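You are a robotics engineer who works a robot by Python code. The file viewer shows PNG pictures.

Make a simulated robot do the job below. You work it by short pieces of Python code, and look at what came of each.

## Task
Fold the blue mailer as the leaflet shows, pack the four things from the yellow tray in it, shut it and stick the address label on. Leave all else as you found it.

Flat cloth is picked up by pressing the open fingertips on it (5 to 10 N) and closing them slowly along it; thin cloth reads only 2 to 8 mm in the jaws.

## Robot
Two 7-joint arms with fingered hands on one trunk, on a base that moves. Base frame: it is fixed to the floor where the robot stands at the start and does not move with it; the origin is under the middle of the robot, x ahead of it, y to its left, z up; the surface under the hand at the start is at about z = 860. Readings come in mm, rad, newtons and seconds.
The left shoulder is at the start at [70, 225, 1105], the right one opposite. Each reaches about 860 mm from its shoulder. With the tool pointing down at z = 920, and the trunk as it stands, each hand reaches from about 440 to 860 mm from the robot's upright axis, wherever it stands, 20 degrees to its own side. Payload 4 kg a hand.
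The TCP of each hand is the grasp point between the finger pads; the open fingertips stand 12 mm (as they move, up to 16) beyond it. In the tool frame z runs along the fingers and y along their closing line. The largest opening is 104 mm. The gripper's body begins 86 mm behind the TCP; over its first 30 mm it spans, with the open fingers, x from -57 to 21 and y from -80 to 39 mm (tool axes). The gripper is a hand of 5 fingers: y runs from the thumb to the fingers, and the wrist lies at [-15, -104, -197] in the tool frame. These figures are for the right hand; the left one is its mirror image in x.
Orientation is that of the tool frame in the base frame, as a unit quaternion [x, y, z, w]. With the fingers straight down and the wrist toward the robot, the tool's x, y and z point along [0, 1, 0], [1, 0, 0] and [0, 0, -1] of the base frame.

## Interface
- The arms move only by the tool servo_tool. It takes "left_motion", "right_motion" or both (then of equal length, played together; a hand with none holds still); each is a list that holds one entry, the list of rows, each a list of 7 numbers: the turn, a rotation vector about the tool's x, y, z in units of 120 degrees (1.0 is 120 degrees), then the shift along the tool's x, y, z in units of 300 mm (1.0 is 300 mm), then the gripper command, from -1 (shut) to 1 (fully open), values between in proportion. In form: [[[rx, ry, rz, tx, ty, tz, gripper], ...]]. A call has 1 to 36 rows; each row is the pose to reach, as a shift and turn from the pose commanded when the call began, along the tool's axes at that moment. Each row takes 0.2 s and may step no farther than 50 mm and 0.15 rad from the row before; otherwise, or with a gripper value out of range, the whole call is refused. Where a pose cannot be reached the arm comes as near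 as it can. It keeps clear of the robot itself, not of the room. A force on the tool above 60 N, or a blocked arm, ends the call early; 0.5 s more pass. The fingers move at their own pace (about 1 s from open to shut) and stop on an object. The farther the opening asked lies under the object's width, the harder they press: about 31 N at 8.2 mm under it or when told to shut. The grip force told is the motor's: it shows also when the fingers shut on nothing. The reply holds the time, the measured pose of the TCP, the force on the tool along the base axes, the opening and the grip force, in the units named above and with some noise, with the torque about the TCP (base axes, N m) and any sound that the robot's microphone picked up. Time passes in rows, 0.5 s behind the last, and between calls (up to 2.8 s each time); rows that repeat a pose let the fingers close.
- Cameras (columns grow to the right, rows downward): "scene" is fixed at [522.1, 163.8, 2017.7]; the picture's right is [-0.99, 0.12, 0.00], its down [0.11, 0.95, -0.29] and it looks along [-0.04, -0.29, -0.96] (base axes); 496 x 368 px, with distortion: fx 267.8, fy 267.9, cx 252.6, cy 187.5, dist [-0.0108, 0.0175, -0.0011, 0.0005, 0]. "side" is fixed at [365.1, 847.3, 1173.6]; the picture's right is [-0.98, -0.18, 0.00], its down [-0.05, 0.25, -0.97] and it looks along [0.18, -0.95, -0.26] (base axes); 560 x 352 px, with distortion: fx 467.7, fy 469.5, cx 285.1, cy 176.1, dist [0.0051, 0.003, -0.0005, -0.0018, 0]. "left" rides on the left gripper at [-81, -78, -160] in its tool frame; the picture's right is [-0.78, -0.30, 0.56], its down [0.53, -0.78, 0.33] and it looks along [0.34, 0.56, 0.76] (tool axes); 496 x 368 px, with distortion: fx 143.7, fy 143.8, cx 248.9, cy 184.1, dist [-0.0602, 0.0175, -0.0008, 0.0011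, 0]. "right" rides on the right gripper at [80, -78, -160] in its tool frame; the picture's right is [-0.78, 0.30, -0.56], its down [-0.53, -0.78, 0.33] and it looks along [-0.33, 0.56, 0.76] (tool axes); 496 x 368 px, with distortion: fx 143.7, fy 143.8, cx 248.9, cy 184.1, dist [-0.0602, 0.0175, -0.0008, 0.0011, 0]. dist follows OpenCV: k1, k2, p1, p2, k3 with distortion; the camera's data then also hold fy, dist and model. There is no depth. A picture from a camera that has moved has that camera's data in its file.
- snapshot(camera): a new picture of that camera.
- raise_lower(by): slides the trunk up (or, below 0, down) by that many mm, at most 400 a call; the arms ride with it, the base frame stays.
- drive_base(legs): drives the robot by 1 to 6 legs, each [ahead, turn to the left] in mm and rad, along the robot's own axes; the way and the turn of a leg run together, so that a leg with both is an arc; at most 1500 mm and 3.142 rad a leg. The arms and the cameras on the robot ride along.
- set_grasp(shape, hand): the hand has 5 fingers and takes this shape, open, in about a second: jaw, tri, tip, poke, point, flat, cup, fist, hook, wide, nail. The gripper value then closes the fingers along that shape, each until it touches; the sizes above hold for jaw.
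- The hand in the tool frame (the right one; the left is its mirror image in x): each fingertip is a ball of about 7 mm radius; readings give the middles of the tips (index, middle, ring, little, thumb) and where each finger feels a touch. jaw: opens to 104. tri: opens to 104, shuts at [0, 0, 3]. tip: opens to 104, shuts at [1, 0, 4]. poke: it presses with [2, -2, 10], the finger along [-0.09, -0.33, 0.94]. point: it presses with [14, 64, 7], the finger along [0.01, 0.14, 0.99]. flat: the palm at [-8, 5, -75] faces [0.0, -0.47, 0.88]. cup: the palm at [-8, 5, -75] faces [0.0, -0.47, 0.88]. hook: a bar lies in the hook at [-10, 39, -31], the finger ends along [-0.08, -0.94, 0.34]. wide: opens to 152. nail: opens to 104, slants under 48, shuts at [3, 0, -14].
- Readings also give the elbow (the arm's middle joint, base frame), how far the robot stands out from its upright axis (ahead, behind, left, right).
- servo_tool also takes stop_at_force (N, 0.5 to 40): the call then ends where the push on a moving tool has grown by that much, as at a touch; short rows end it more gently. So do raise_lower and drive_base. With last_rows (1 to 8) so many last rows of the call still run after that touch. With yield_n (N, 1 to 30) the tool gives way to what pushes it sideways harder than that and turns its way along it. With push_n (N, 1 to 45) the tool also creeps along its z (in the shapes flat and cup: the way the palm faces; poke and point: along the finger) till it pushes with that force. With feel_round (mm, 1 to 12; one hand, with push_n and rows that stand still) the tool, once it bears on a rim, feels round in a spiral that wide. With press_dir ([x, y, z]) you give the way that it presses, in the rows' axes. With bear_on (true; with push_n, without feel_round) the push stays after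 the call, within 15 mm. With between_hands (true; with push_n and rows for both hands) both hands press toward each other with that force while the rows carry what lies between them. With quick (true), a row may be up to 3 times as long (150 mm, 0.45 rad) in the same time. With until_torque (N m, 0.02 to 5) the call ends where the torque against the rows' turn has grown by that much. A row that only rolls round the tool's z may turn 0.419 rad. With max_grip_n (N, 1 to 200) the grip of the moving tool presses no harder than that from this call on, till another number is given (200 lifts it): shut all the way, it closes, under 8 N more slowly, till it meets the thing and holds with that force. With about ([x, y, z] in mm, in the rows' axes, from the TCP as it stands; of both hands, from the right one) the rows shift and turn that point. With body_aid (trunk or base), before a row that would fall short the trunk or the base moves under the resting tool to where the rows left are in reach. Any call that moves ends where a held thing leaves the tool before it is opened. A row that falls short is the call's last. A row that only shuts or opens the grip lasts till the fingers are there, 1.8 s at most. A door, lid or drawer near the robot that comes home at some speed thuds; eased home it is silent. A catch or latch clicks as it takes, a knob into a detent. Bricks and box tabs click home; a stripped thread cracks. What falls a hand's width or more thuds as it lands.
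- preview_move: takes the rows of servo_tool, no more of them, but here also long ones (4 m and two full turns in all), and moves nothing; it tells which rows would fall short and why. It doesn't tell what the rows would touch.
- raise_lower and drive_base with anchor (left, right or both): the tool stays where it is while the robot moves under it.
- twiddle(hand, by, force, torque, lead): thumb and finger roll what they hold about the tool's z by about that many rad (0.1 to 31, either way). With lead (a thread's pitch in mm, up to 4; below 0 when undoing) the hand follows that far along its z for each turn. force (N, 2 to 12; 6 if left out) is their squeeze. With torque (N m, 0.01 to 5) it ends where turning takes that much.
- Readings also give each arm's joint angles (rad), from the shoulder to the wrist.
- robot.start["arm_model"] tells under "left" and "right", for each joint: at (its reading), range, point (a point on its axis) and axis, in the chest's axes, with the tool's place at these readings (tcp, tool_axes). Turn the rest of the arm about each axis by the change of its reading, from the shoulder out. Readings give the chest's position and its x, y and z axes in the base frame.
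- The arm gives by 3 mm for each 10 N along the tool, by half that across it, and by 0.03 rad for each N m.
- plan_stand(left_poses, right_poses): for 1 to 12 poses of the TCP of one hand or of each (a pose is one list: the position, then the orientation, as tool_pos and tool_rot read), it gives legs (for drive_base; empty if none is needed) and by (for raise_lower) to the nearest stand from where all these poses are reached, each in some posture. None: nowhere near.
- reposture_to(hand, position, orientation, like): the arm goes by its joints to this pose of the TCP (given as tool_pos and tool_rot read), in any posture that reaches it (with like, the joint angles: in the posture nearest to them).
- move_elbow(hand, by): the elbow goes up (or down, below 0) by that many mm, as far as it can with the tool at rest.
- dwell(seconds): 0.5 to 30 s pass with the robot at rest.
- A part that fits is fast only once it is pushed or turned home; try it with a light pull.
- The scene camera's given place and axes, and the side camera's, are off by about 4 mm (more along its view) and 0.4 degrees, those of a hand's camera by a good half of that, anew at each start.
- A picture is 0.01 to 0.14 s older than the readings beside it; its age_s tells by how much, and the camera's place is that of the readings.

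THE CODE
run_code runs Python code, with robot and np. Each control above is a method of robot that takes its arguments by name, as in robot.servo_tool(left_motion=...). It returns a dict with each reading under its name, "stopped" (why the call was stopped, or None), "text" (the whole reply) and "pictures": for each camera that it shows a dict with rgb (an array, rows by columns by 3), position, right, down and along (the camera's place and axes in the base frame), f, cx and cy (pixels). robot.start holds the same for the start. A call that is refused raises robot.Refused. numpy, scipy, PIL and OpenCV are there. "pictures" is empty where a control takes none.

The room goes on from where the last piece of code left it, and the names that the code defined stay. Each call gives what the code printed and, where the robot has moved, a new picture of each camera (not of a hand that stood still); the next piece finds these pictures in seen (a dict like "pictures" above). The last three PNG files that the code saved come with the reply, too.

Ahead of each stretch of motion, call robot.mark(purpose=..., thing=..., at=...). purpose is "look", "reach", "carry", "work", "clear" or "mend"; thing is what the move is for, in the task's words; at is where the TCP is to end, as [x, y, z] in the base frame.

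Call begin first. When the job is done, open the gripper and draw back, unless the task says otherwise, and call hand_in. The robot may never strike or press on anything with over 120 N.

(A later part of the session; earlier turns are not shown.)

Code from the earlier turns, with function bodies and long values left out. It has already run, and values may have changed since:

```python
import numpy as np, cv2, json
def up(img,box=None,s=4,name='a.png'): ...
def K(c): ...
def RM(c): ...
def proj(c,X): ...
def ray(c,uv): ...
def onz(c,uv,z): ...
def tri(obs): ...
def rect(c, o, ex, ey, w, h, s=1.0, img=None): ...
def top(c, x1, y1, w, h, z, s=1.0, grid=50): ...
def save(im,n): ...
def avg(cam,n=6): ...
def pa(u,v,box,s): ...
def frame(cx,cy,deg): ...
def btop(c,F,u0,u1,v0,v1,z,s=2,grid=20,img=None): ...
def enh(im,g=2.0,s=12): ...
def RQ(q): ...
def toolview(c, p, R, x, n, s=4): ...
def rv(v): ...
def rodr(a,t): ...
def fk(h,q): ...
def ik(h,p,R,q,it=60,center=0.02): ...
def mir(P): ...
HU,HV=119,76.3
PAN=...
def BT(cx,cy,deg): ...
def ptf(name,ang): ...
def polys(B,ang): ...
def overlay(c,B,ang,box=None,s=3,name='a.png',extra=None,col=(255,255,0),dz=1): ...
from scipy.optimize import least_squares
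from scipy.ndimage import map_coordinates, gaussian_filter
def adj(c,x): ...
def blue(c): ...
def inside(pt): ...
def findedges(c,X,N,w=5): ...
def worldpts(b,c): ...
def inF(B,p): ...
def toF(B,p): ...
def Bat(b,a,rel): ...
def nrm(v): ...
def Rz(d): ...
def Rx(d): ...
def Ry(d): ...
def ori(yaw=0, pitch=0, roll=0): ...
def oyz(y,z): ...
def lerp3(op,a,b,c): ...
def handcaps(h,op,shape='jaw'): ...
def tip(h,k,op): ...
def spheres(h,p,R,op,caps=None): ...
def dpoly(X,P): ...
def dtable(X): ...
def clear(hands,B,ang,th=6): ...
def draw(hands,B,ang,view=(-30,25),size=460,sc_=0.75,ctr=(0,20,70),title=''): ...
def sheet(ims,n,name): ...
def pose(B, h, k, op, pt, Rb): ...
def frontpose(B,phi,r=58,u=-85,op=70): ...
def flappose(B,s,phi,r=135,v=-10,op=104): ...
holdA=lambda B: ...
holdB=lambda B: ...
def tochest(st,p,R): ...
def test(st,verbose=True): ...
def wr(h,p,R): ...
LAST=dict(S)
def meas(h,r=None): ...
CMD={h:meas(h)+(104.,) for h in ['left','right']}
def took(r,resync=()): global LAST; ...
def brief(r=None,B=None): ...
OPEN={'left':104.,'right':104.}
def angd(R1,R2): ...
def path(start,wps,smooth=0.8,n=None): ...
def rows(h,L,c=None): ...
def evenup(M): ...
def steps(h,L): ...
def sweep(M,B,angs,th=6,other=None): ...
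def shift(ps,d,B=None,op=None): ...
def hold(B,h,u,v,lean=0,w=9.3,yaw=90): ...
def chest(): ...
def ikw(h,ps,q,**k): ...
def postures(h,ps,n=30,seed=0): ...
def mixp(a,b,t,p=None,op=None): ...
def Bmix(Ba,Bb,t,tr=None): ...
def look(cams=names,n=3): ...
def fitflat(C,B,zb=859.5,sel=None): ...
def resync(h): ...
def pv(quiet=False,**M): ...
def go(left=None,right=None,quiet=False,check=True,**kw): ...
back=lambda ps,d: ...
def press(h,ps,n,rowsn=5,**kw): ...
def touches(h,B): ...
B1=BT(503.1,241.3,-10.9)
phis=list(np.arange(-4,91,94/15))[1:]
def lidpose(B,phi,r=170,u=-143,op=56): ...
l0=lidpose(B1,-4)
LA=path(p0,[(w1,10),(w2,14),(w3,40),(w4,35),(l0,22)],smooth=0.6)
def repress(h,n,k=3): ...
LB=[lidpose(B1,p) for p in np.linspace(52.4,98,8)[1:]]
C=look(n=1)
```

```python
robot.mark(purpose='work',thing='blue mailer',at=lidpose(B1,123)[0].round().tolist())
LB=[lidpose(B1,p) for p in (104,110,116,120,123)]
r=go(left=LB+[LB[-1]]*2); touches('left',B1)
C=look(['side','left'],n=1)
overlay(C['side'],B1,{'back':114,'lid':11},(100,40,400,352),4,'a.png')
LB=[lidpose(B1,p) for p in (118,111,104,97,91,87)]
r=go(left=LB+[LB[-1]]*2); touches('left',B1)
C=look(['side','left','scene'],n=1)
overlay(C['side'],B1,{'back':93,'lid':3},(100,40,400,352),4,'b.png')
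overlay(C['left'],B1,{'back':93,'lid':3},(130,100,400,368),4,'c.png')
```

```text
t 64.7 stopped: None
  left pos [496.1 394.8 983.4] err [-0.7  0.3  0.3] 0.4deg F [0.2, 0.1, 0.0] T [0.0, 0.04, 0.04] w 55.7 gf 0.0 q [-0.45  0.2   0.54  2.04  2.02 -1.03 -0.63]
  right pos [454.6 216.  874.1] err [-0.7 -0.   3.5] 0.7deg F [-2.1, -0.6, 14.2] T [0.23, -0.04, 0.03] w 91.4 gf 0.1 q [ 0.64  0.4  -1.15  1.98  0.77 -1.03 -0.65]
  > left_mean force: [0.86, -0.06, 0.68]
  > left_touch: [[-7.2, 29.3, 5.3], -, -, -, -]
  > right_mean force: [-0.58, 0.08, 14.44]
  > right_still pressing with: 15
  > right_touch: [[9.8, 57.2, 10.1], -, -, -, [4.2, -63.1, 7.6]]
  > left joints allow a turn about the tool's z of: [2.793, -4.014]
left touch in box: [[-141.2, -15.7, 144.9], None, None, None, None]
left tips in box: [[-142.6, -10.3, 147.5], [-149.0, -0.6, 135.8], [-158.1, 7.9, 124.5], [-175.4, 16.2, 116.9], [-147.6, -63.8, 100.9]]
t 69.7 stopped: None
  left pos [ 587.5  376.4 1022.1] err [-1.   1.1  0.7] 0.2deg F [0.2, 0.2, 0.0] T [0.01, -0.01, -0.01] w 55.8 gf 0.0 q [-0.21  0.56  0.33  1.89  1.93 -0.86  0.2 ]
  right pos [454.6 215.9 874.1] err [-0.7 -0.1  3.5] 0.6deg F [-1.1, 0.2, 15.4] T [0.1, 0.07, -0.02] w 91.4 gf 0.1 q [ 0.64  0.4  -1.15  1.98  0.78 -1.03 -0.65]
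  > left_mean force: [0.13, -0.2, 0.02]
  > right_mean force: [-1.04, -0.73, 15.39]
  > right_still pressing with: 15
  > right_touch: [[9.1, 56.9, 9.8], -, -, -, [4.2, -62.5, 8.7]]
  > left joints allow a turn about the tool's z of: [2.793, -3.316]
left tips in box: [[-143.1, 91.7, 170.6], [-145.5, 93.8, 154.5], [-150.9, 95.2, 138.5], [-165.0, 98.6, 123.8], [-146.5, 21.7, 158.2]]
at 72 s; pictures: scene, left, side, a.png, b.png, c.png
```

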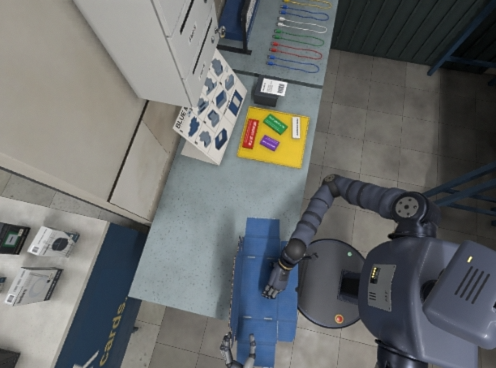

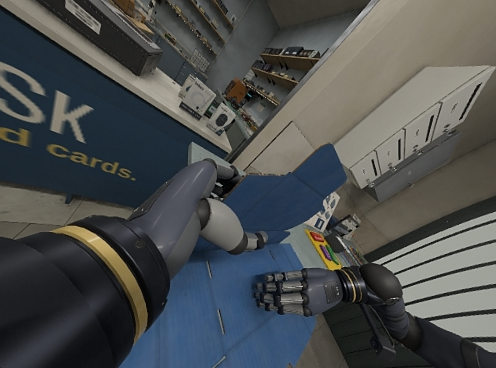

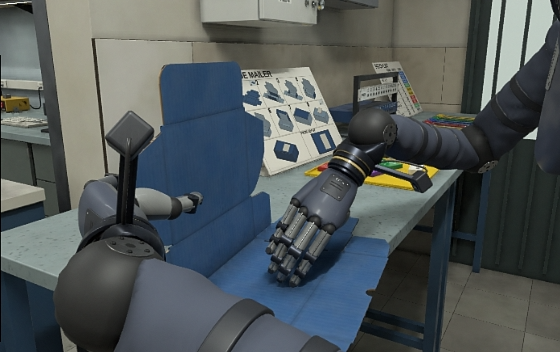

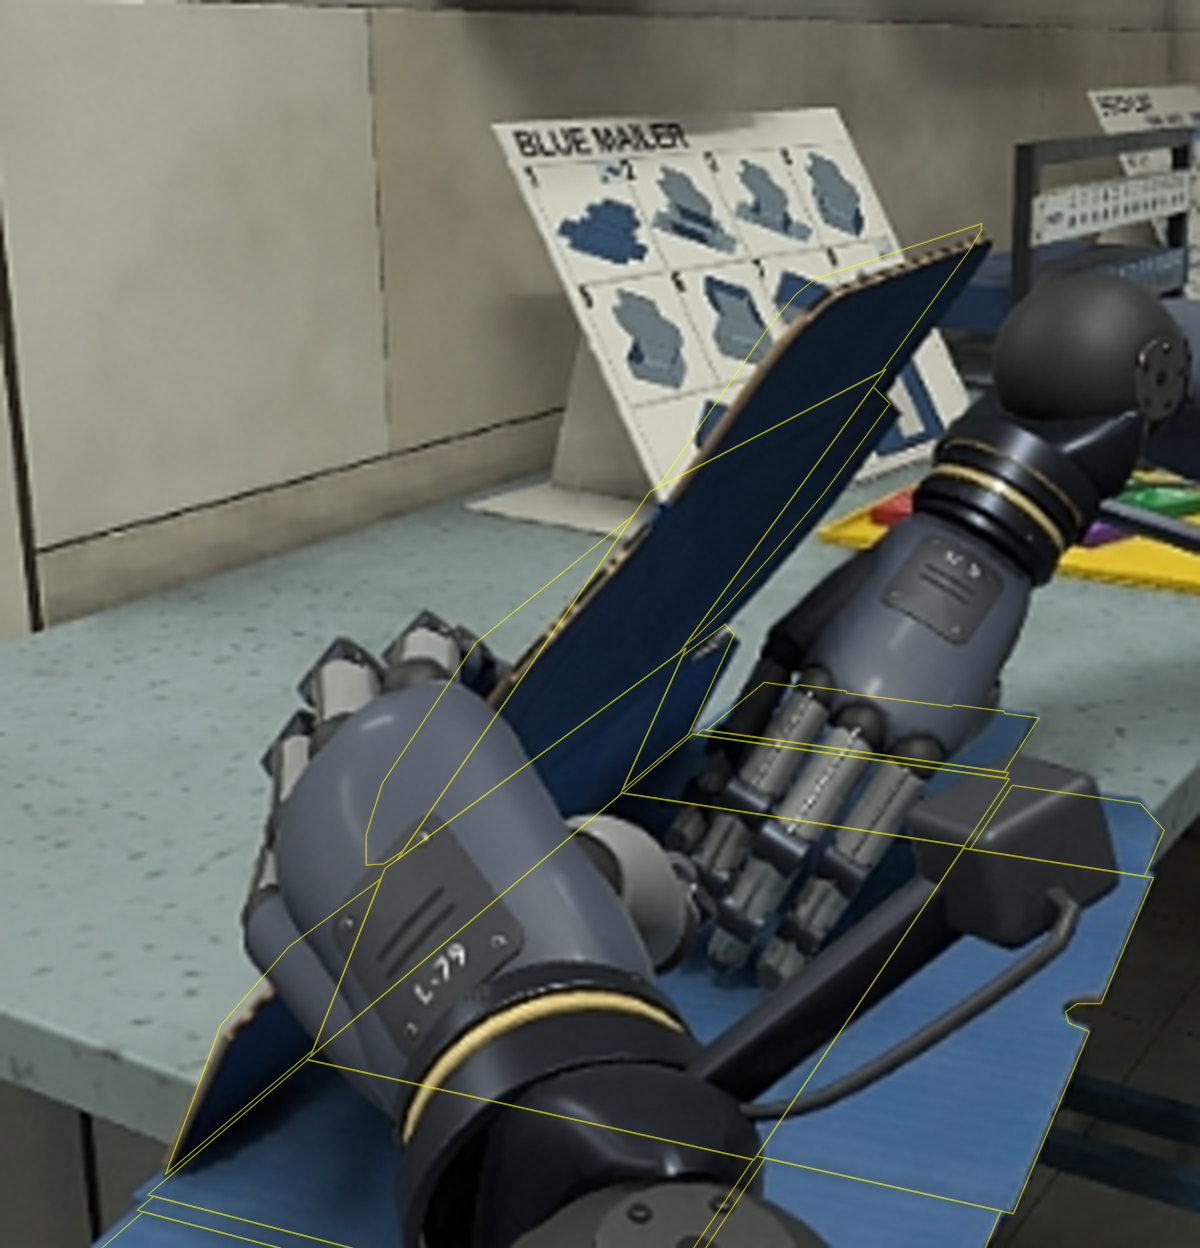

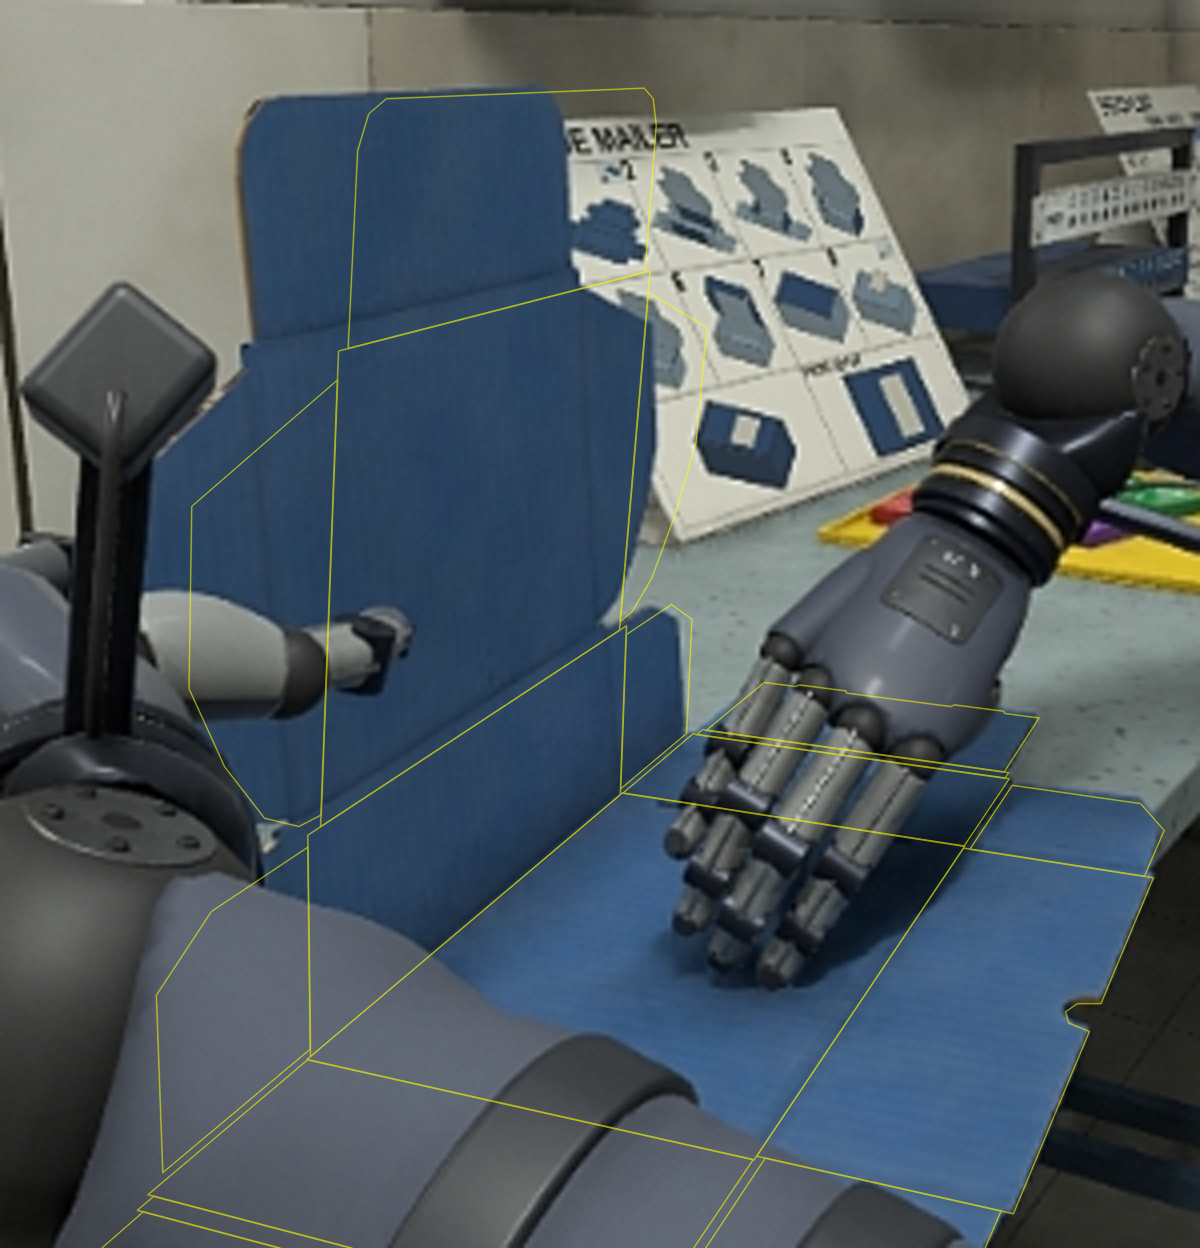

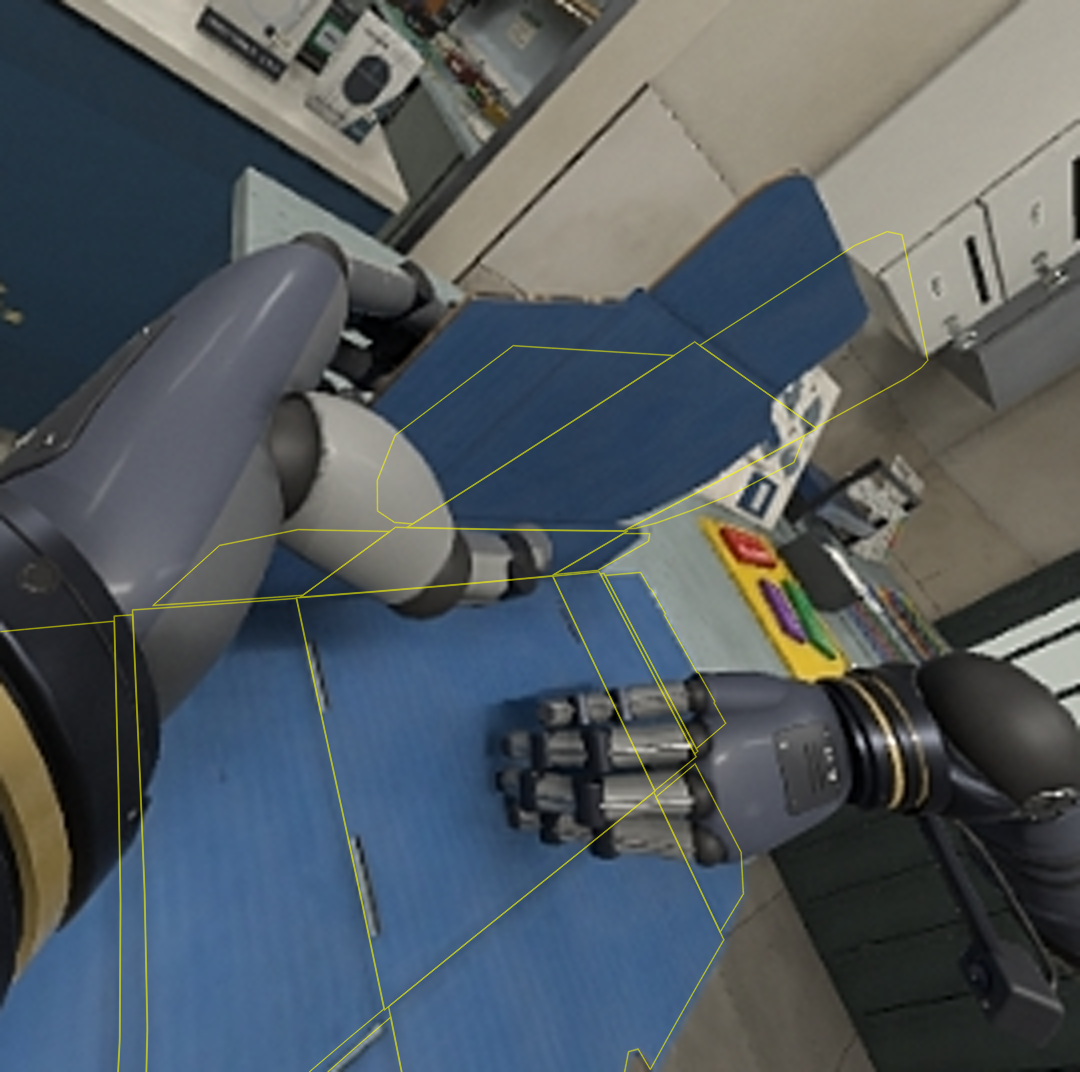

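```python
ANG={'back':85,'lid':2}
def frontpose(B,phi,r=63,u=-72,op=60):
    Rb=ori(np.interp(phi,[0,130],[-40,-45]),np.interp(phi,[-20,0,130],[95,95,70]))
    return pose(B,'left','t',op,np.array([0,-HV,1])+Rx(-phi)@np.array([u,-r,-7.5]),Rb)
hB=hold(B1,'right',84,-8,lean=0,w=11)
for p in (-20,-12,0,20,45,70,90,110,122): print(p,clear({'left':frontpose(B1,p),'right':hB},B1,{**ANG,'front':max(p,0)},8),toF(B1,wr('left',*frontpose(B1,p)[:2])).round())
p0=CMD['left']; f0=frontpose(B1,-17)
w1=back(p0,60)
w2=mixp(p0,f0,0.45,inF(B1,[-235,-100,105]),60); w3=mixp(p0,f0,0.9,inF(B1,[-135,-205,35]),60); w4=shift(f0,[-12,-32,0],B1)
LA=path(p0,[(w1,25),(w2,42),(w3,40),(w4,30),(f0,15)],smooth=0.6)
r0=CMD['right']
LR=path(r0,[(shift(r0,[0,0,14]),8),(shift(hB,[0,0,10]),12,0.07),(hB,6)],smooth=0.6,n=len(LA))
sweep({'left':LA,'right':LR},B1,ANG,4)
print(len(LA),steps('left',LA))
pv(left=LA+[frontpose(B1,p) for p in (0,20,45,70,90,110,122)],right=LR)
sheet([draw({'left':x,'right':hB},B1,{**ANG,'front':a},v,ctr=(-60,-60,60)) for x,a in ((f0,0),(frontpose(B1,122),122)) for v in ((25,25),(90,5),(0,89))],3,'a.png')
```

```text
-20 ['r.m2-base 2', 'r.m2-TABLE 4'] [-207. -271. -111.]
-12 ['r.m2-base 2', 'r.m2-TABLE 4'] [-207. -275. -103.]
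0 ['l.t2-front -1', 'r.m2-base 2', 'r.m2-TABLE 4'] [-207. -277.  -90.]
20 ['l.t2-front -1', 'r.m2-base 2', 'r.m2-TABLE 4'] [-213. -278.  -55.]
45 ['l.t2-front -1', 'r.m2-base 2', 'r.m2-TABLE 4'] [-218. -268.  -13.]
70 ['l.t2-front -1', 'r.m2-base 2', 'r.m2-TABLE 4'] [-223. -247.   22.]
90 ['l.t2-front -1', 'r.m2-base 2', 'r.m2-TABLE 4'] [-227. -225.   42.]
110 ['l.t2-front -1', 'r.m2-base 2', 'r.m2-TABLE 4'] [-229. -202.   55.]
122 ['l.t2-front -1', 'r.m2-base 2', 'r.m2-TABLE 4'] [-230. -188.   59.]
0 ['l.i2-wingL -3', 'r.i2-base -1', 'r.i2-TABLE 1']
1 ['l.i2-wingL -3', 'r.i2-base 2', 'r.i2-TABLE 4']
18 ['r.m2-base 3']
19 ['r.m2-base 2', 'r.m2-TABLE 4']
20 (np.float64(28.79403352136958), np.float64(0.12487094944588373))
27 rows; ['every row is in reach']
at 74 s; pictures: scene, side, a.png
```

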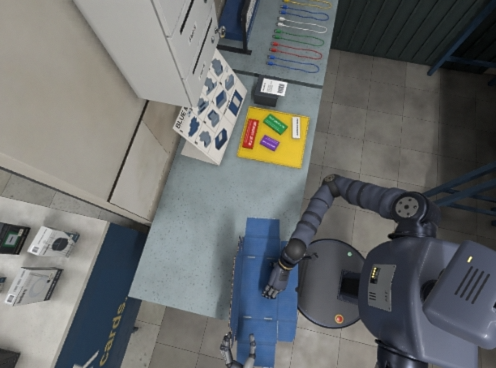

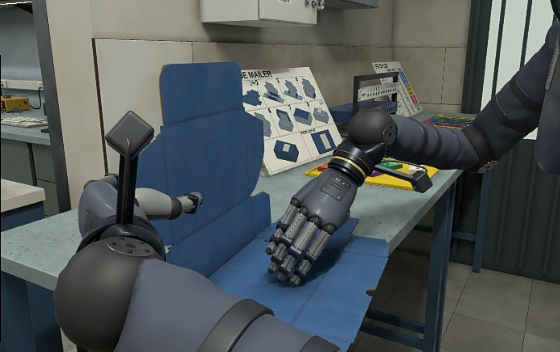

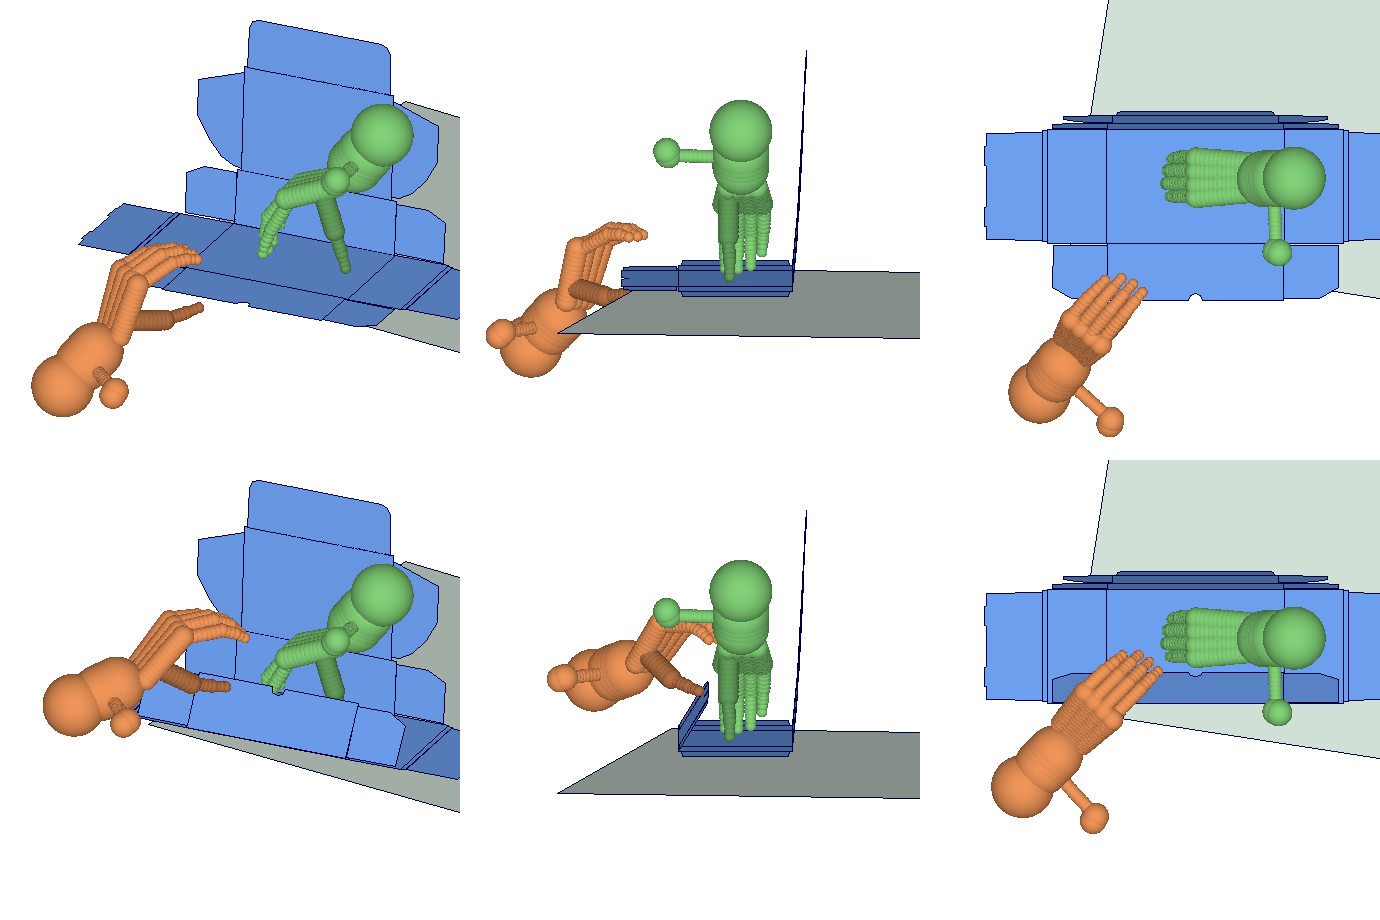

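```python
robot.mark(purpose='reach',thing='blue mailer',at=f0[0].round().tolist())
go(left=LA,right=LR,quiet=True)
repress('right',17,6); brief(); touches('right',B1); touches('left',B1)
C=look(n=1)
overlay(C['side'],B1,ANG,(100,40,400,352),4,'a.png')
overlay(C['left'],B1,ANG,(130,100,400,368),4,'b.png')
```

```text
t 82.3 stopped: None
  left pos [379.6 341.9 874.1] err [-1.6  0.   1. ] 0.3deg F [-0.4, -0.1, -0.5] T [0.02, -0.02, 0.0] w 58.8 gf 0.1 q [-0.59 -0.03  0.15  1.53  2.73 -1.5  -2.6 ]
  right pos [488.6 217.6 872. ] err [-0.2 -0.7  5.3] 1.3deg F [-1.0, -3.9, 17.7] T [0.46, -0.2, -0.01] w 102.7 gf 0.0 q [ 0.81  0.22 -1.08  1.54  1.25 -1.25 -0.75]
  > left_mean force: [-0.03, 0.13, 0.12]
  > right_mean force: [-0.46, -2.86, 14.6]
  > right_still pressing with: 17
  > right_touch: [-, [-8.2, 61.4, 11.8], -, -, [-0.4, -60.8, 7.1]]
  > right joints allow a turn about the tool's z of: [1.92, -2.443]
right touch in box: [None, [-35.7, -1.4, 2.4], None, None, [86.5, -9.3, 2.9]]
right tips in box: [[-30.6, -15.9, 10.4], [-33.7, 1.6, 10.1], [-33.2, 18.1, 13.8], [-30.5, 32.9, 33.9], [85.9, -9.6, 8.9]]
left tips in box: [[-69.7, -144.1, 50.3], [-83.7, -132.6, 51.2], [-98.8, -125.0, 50.7], [-118.5, -124.5, 52.6], [-71.2, -135.7, -23.6]]
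at 82 s; pictures: scene, right, left, side, a.png, b.png
```

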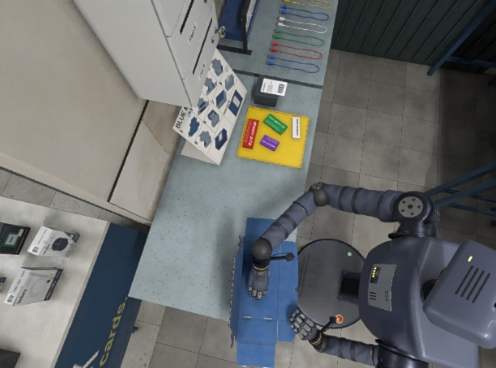

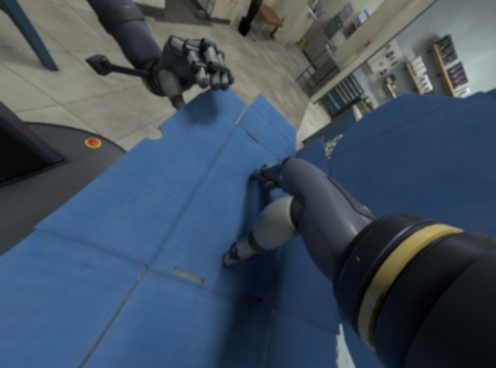

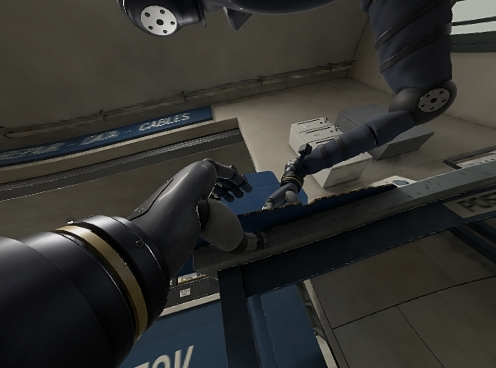

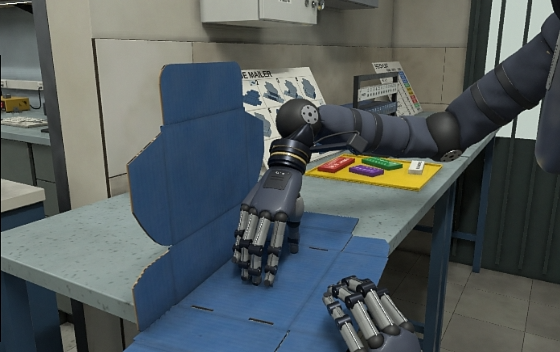

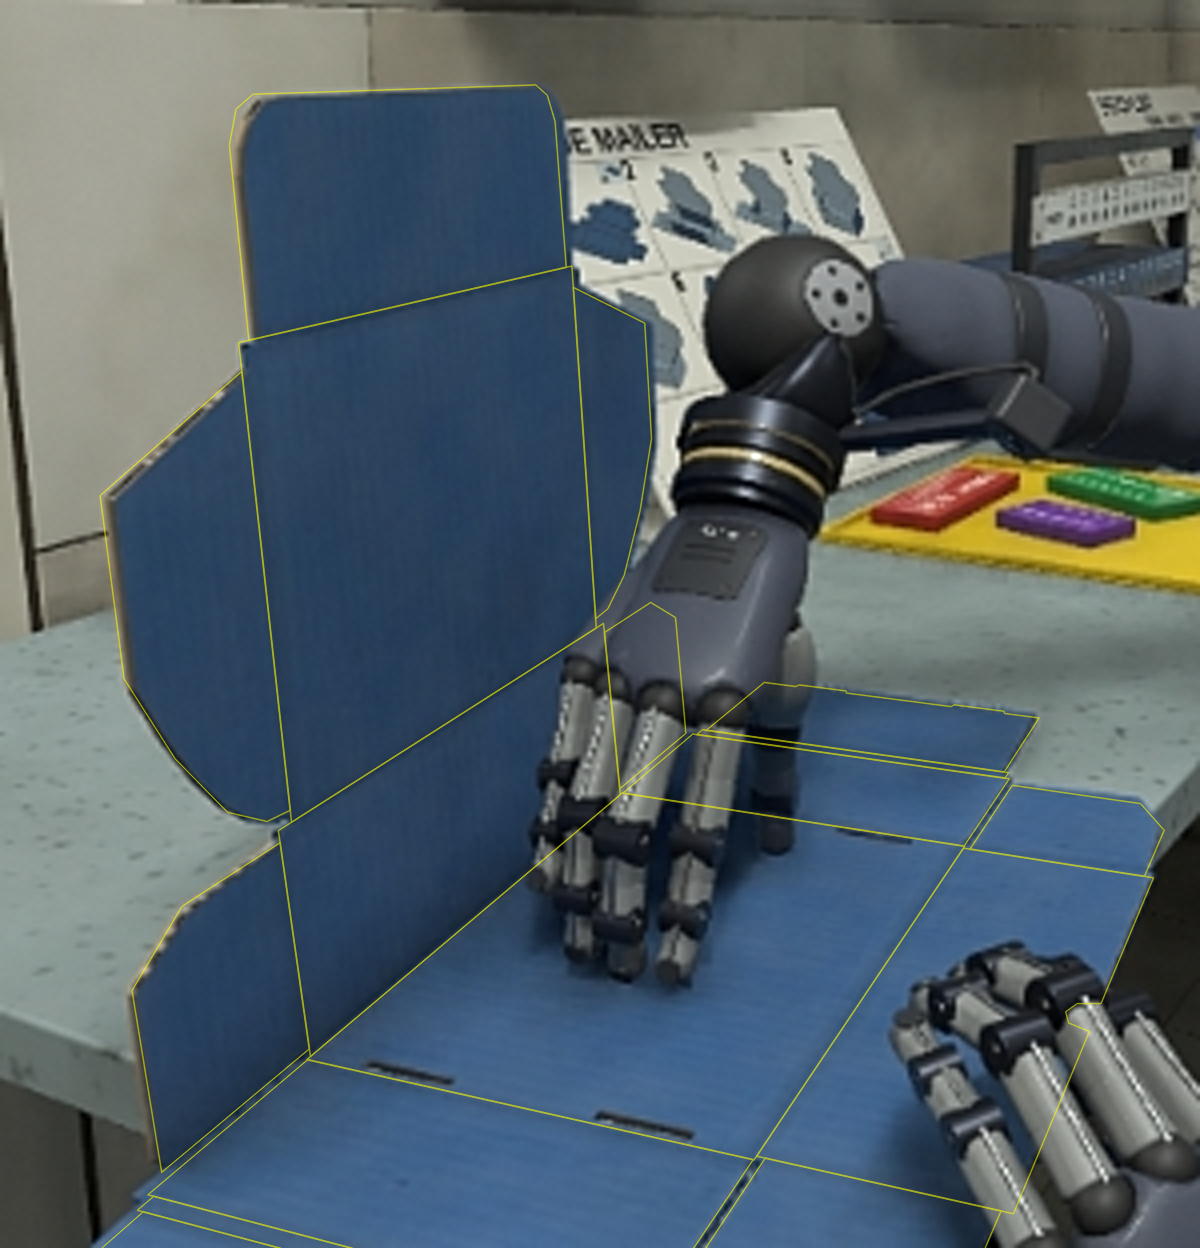

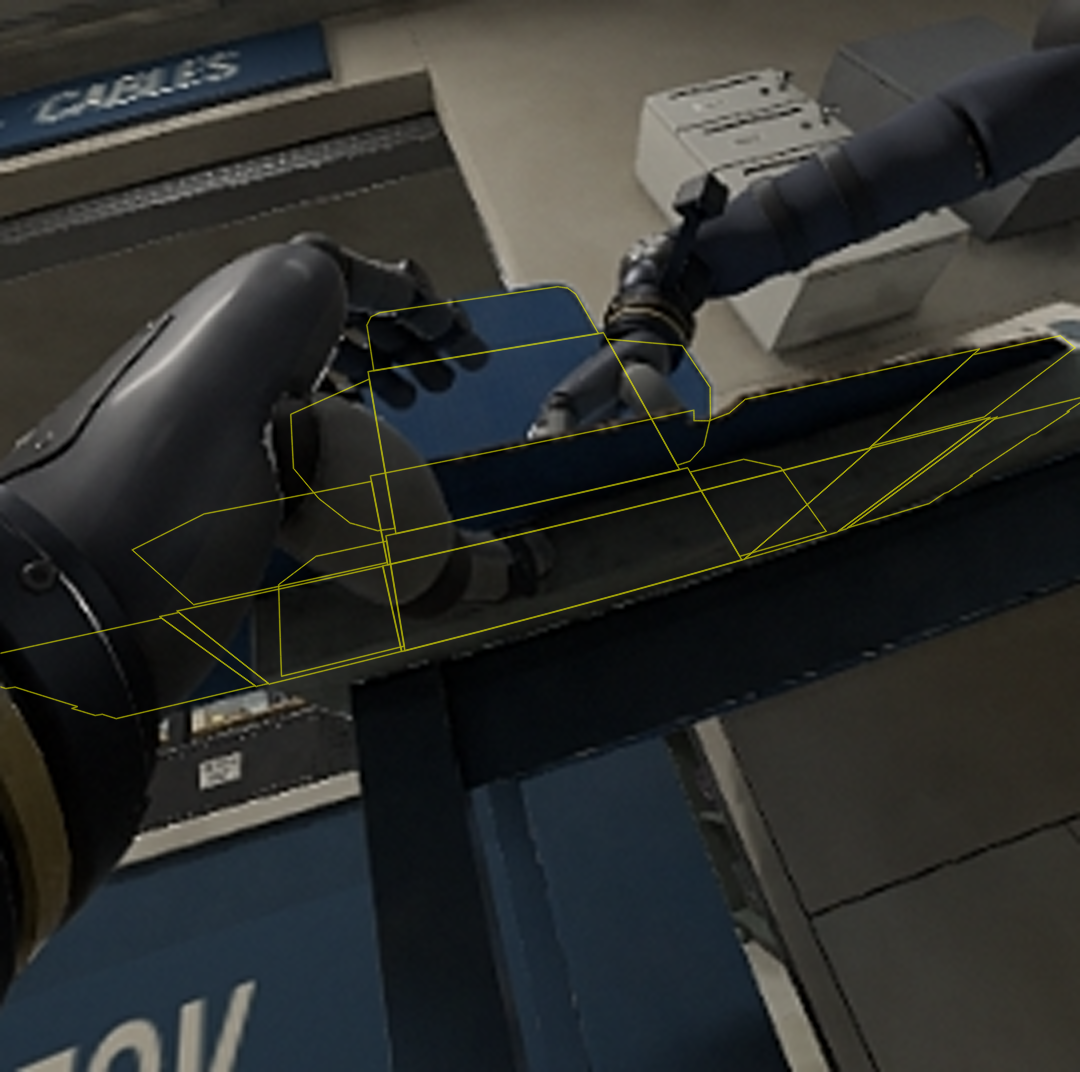

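```python
LB=[frontpose(B1,p) for p in list(np.linspace(-17,108,15)[1:])+[115,120,123,123,123]]
robot.mark(purpose='work',thing='blue mailer',at=LB[-1][0].round().tolist())
r=go(left=LB); touches('left',B1)
C=look(['side'],n=1); overlay(C['side'],B1,{**ANG,'front':123},(100,140,400,352),4,'a.png')
LB=[frontpose(B1,p) for p in (117,108,98,89,82)]
r=go(left=LB,quiet=True)
C=look(n=1); overlay(C['side'],B1,{**ANG,'front':92},(100,140,400,352),4,'b.png'); overlay(C['right'],B1,{**ANG,'front':92},(0,40,400,368),3,'c.png')
```

```text
t 86.6 stopped: None
  left pos [472.1 313.3 956.5] err [-2.8  0.3  1.8] 0.5deg F [-2.9, -0.5, 3.4] T [-0.04, 0.12, 0.0] w 58.4 gf 0.1 q [-0.59  0.24  0.11  2.09  2.47 -0.67 -2.13]
  right pos [490.1 216.3 872.5] err [ 1.3 -2.   5.8] 1.1deg F [3.0, -2.7, 16.3] T [0.39, -0.18, -0.13] w 93.5 gf 0.0 q [ 0.82  0.22 -1.08  1.54  1.24 -1.25 -0.74]
  > left_mean force: [-3.0, -0.78, 2.59]
  > left_touch: [-, -, -, -, [6.9, -40.1, 10.9]]
  > right_mean force: [2.27, -2.54, 16.42]
  > right_still pressing with: 17
  > right_touch: [-, [-8.3, 62.6, 11.2], -, -, [4.4, -63.7, 8.1]]
  > left joints allow a turn about the tool's z of: [2.793, -1.571]
left touch in box: [None, None, None, None, [-71.2, -40.9, 55.0]]
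left tips in box: [[-49.4, -38.0, 129.4], [-62.1, -25.1, 130.2], [-76.4, -16.3, 131.2], [-94.8, -12.8, 137.8], [-71.6, -49.9, 59.8]]
at 93 s; pictures: scene, right, left, side, a.png, b.png, c.png
```

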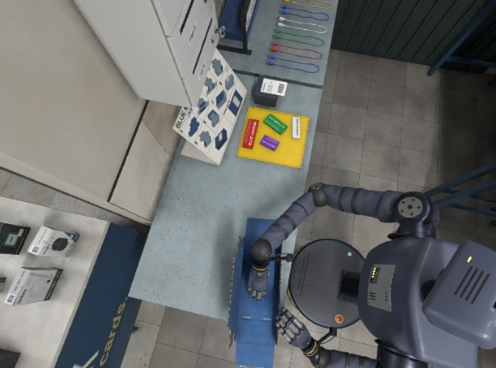

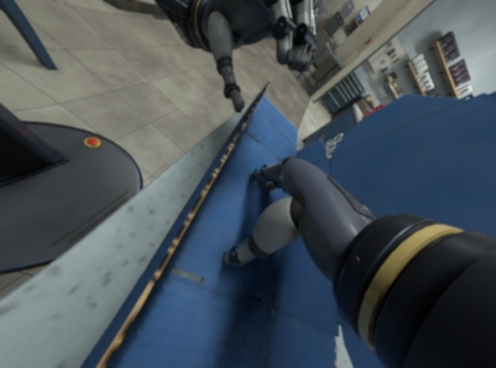

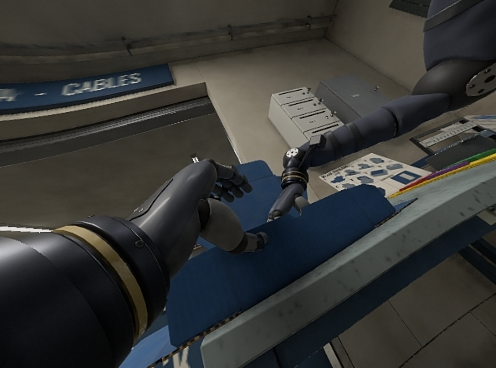

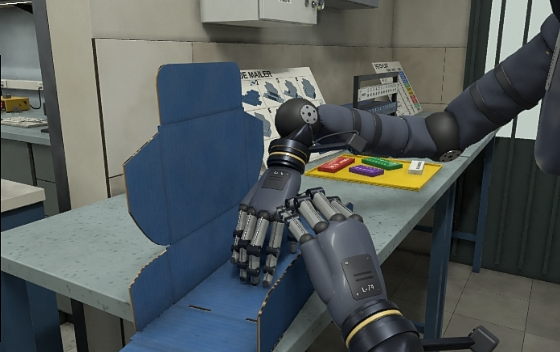

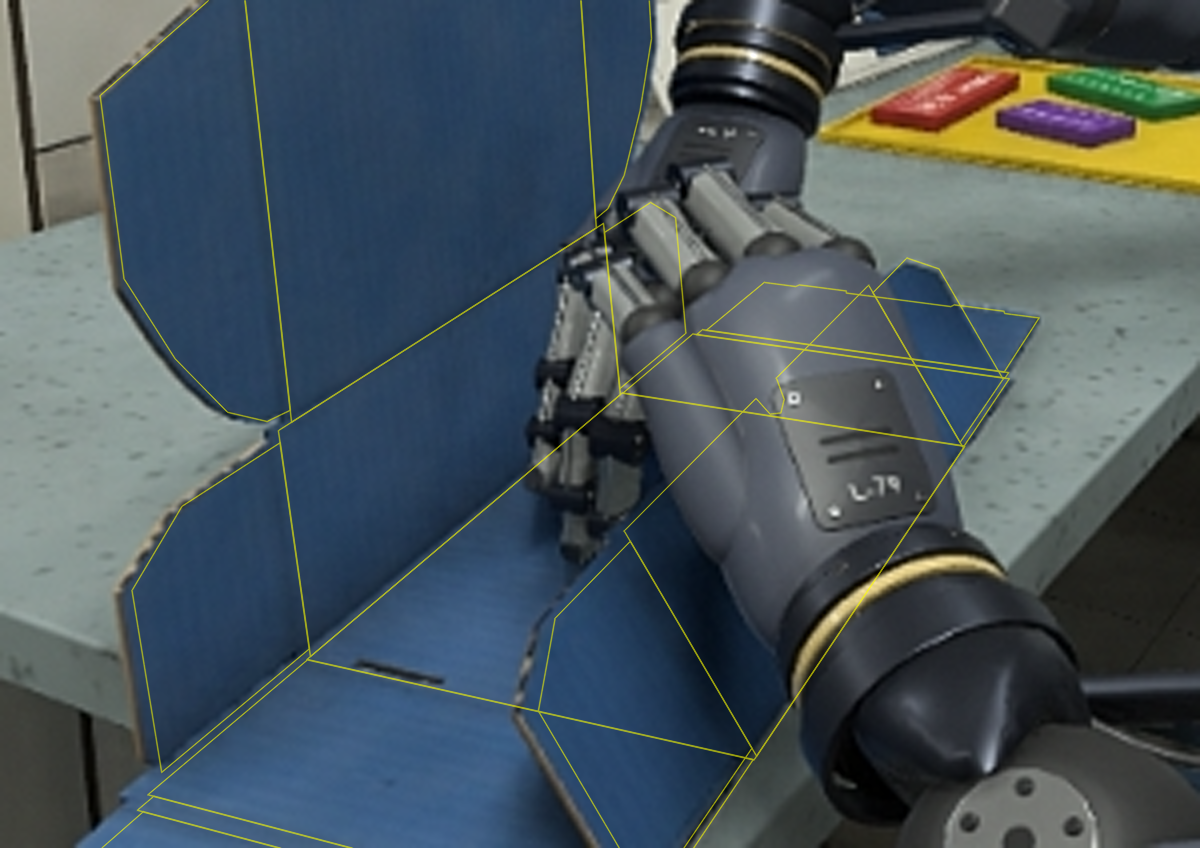

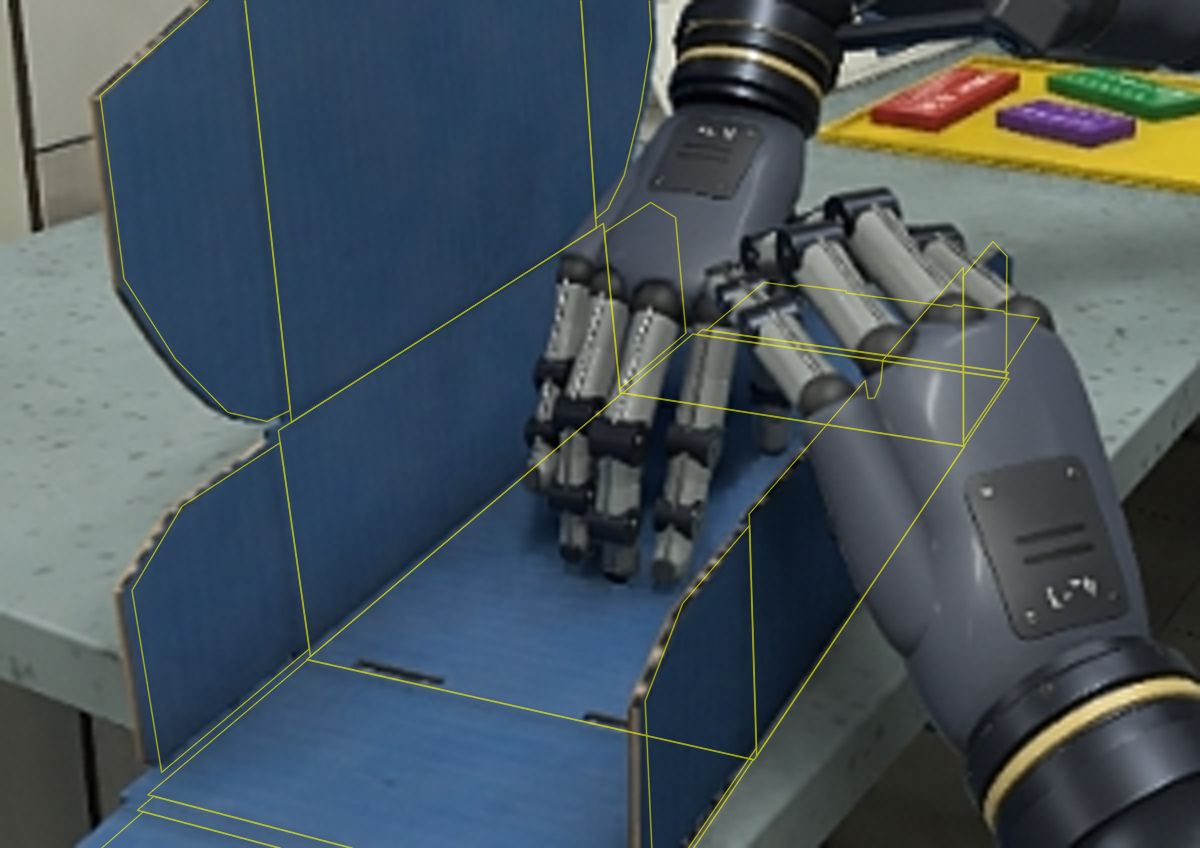

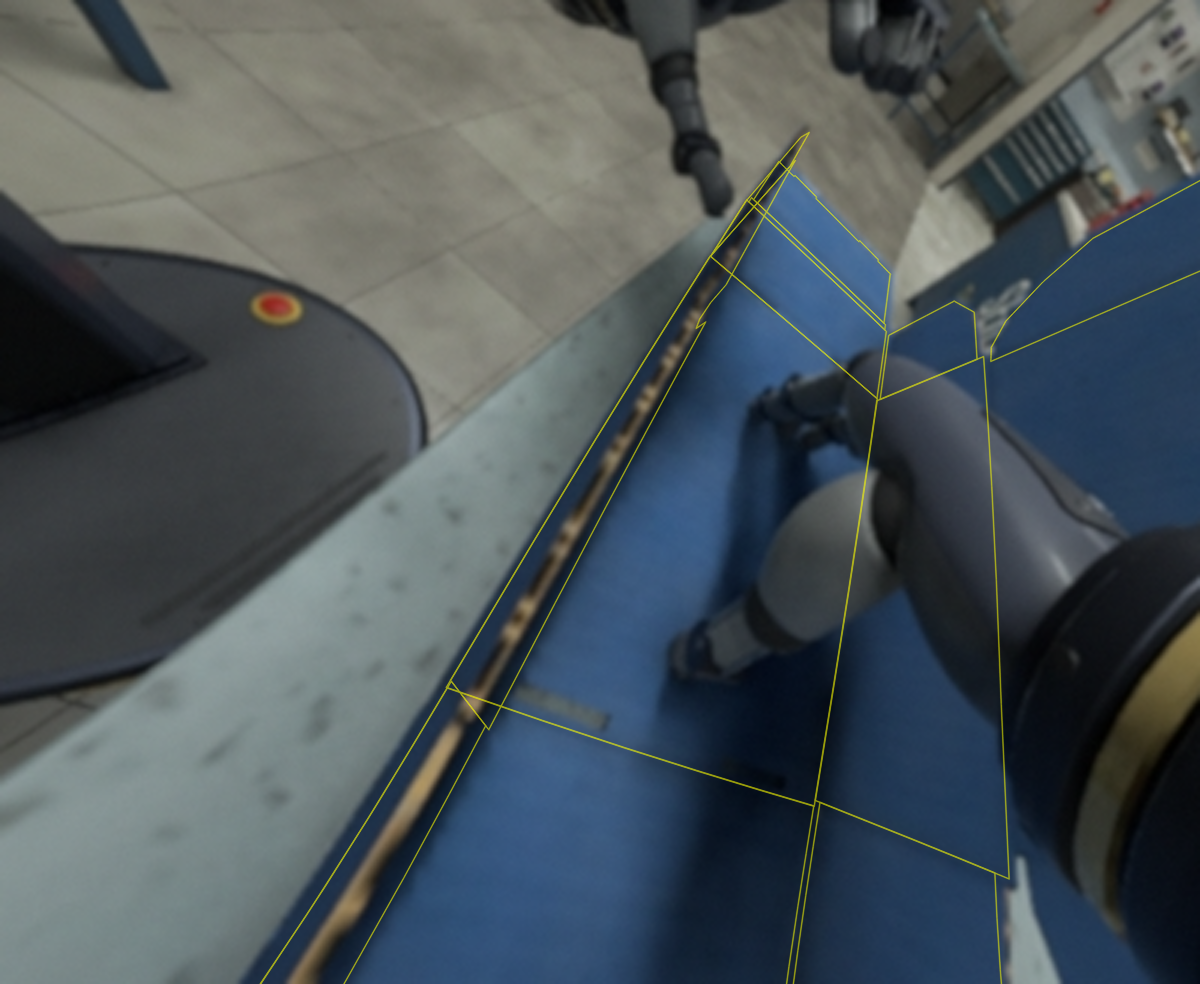

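```python
SC=1.003
ES=[]
for n in PAN:
    P=np.array(PAN[n][3],float)
    for i in range(len(P)):
        a,b=P[i],P[(i+1)%len(P)]; L=np.linalg.norm(b-a)
        if L<20: continue
        d=(b-a)/L; nn=np.array([d[1],-d[0]])
        for t in np.arange(5,L-4,8):
            p=a+d*t
            own=cv2.pointPolygonTest(P.astype(np.float32),tuple(map(float,p+nn*1.0)),False)>0
            o=-nn if own else nn
            free=not inside(p+o*1.2)
            ES.append((n,p,d,free))
def edgepts(B,ang):
    T={n:ptf(n,ang) for n in PAN}; X=np.array([T[n][0]@np.r_[p*SC,0]+T[n][1]-T[n][0]@np.r_[p*(SC-1),0]*0 for n,p,d,f in ES]) if False else None
    X=np.zeros((len(ES),3)); D=X.copy()
    for n in PAN:
        i=EI[n]; X[i]=EP[i]@T[n][0].T+T[n][1]; D[i]=ED[i]@T[n][0].T
    return (X*[SC,SC,SC])@B[1].T+B[0],D@B[1].T
EP=np.array([np.r_[e[1],0] for e in ES]); ED=np.array([np.r_[e[2],0] for e in ES]); EF=np.array([e[3] for e in ES]); EI={n:np.array([i for i,e in enumerate(ES) if e[0]==n],int) for n in PAN}; EN=np.array([e[0] for e in ES])
def robspheres():
    X=[];r=[]; c,Q=chest()
    for h in ['left','right']:
        p,R=meas(h); x,rr,nm=spheres(h,p,R,min(max(LAST[h+'_gripper_width'],0),152)); k=np.array([n!='cam' for n in nm]); X.append(x[k]); r.append(rr[k]+3)
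        el=np.array(LAST[h+'_elbow']); sh=c+Q@np.array([70,225 if h=='left' else -225,0]); w=wr(h,p,R)
        X+=[np.linspace(sh,el,12),np.linspace(el,w,12)]; r+=[np.full(12,62.),np.linspace(58,45,12)]
    return np.concatenate(X),np.concatenate(r)
def visible(c,X,B,ang,RS):
    o=c['position']; d=X-o; L=np.linalg.norm(d,axis=1); d=d/L[:,None]; vis=np.ones(len(X),bool)
    Sx,Sr=RS; t=(Sx-o)@d.T; d2=((Sx-o)**2).sum(1)[:,None]-t*t
    vis&=~((d2<Sr[:,None]**2)&(t>15)&(t<L[None]+5)).any(0)
    for n,P in polys(B,ang).items():
        nn=nrm(np.sum(np.cross(P,np.roll(P,-1,0)),0)); t=((P[0]-o)@nn)/(d@nn+1e-9); k=(t>0)&(t<L-4)&(EN!=n)&vis
        if k.any(): vis[np.where(k)[0][dpoly(o+d[k]*t[k,None],P)<0.3]]=False
    return vis
def fitbox(C,B,ang,free,ws=(5,3,2),pose_free=True,only=None,sig=25,verbose=True):
    RS=robspheres(); b=np.array([B[0][0],B[0][1],np.degrees(np.arctan2(B[1][1,1],B[1][0,1]))]); x0=np.r_[b,[ang.get(k,0) for k in free]].astype(float); x=x0.copy()
    def un(x): return BT(*x[:3]),{**ang,**dict(zip(free,x[3:]))}
    G={k:gaussian_filter(np.sqrt(c['rgb'].astype(float)),(0.6,0.6,0)) for k,c in C.items()}
    for w in ws:
        Bc,ac=un(x); X,D=edgepts(Bc,ac); M={}
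        for k,c in C.items():
            uv=proj(c,X); Hh,Ww=c['rgb'].shape[:2]
            ok=visible(c,X,Bc,ac,RS)&(uv[:,0]>8)&(uv[:,0]<Ww-8)&(uv[:,1]>8)&(uv[:,1]<Hh-8)
            if only is not None: ok&=np.isin(EN,only)
            i=np.where(ok)[0]
            if len(i)==0: continue
            t=proj(c,X[i]+D[i])-uv[i]; t/=np.linalg.norm(t,axis=1)[:,None]+1e-9; n=np.c_[t[:,1],-t[:,0]]
            mmpx=np.linalg.norm(X[i]-c['position'],axis=1)/c['f']; ww=np.clip(w*1.5/mmpx,1.5,12)
            s=np.linspace(-1,1,41)[None]*(ww[:,None]+0.5); pts=uv[i][:,None]+s[...,None]*n[:,None]
            val=np.stack([sum(map_coordinates(G[k][...,ch],[pts[...,1]+e*t[:,1:2],pts[...,0]+e*t[:,0:1]],order=1) for e in (-1,0,1))/3 for ch in range(3)],-1)
            g=np.linalg.norm(np.gradient(val,axis=1),axis=2)/(s[:,1:2]-s[:,0:1]); j=g.argmax(1); gm=g[np.arange(len(i)),j]
            kk=(j>1)&(j<39)&(gm>0.45)
            M[k]=(i[kk],pts[np.arange(len(i)),j][kk],n[kk],1/np.hypot(0.5,1.2/mmpx[kk]))
        def f(x):
            X,_=edgepts(*un(x)); r=[((proj(C[k],X[i])-p)*n).sum(1)*wt for k,(i,p,n,wt) in M.items()]
            return np.concatenate(r+[(x[:3]-x0[:3])/(30 if pose_free else 0.01),(x[3:]-x0[3:])/sig])
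        s=least_squares(f,x,loss='cauchy',f_scale=1.2,diff_step=None,x_scale=1.); x=s.x
    Bc,ac=un(x)
    if verbose: print({k:len(m[0]) for k,m in M.items()},'pose',x[:3].round(1),{k:round(float(ac[k]),1) for k in free},'med',round(np.median(np.abs(s.fun)),2))
    return Bc,ac
B1,ANG=fitbox(C,B1,{'back':85,'lid':2,'front':91},['back','lid','front','wingL','efL','ebL'])
overlay(C['side'],B1,ANG,(100,40,400,352),4,'a.png'); overlay(C['left'],B1,ANG,(130,120,450,368),4,'b.png'); overlay(C['scene'],B1,ANG,(200,205,320,368),6,'c.png')
print(LAST['left_joint angles'],LAST['left_elbow'])
```

```text
{'scene': 376, 'side': 282, 'left': 185, 'right': 216} pose [503.1 244.6 -11.6] {'back': 84.2, 'lid': 3.7, 'front': 91.3, 'wingL': 0.8, 'efL': -1.0, 'ebL': -0.5} med 0.76
[-0.7, 0.075, 0.164, 2.066, 2.536, -0.916, -2.274] [28.8, 585.7, 968.1]
at 93 s; pictures: a.png, b.png, c.png
```

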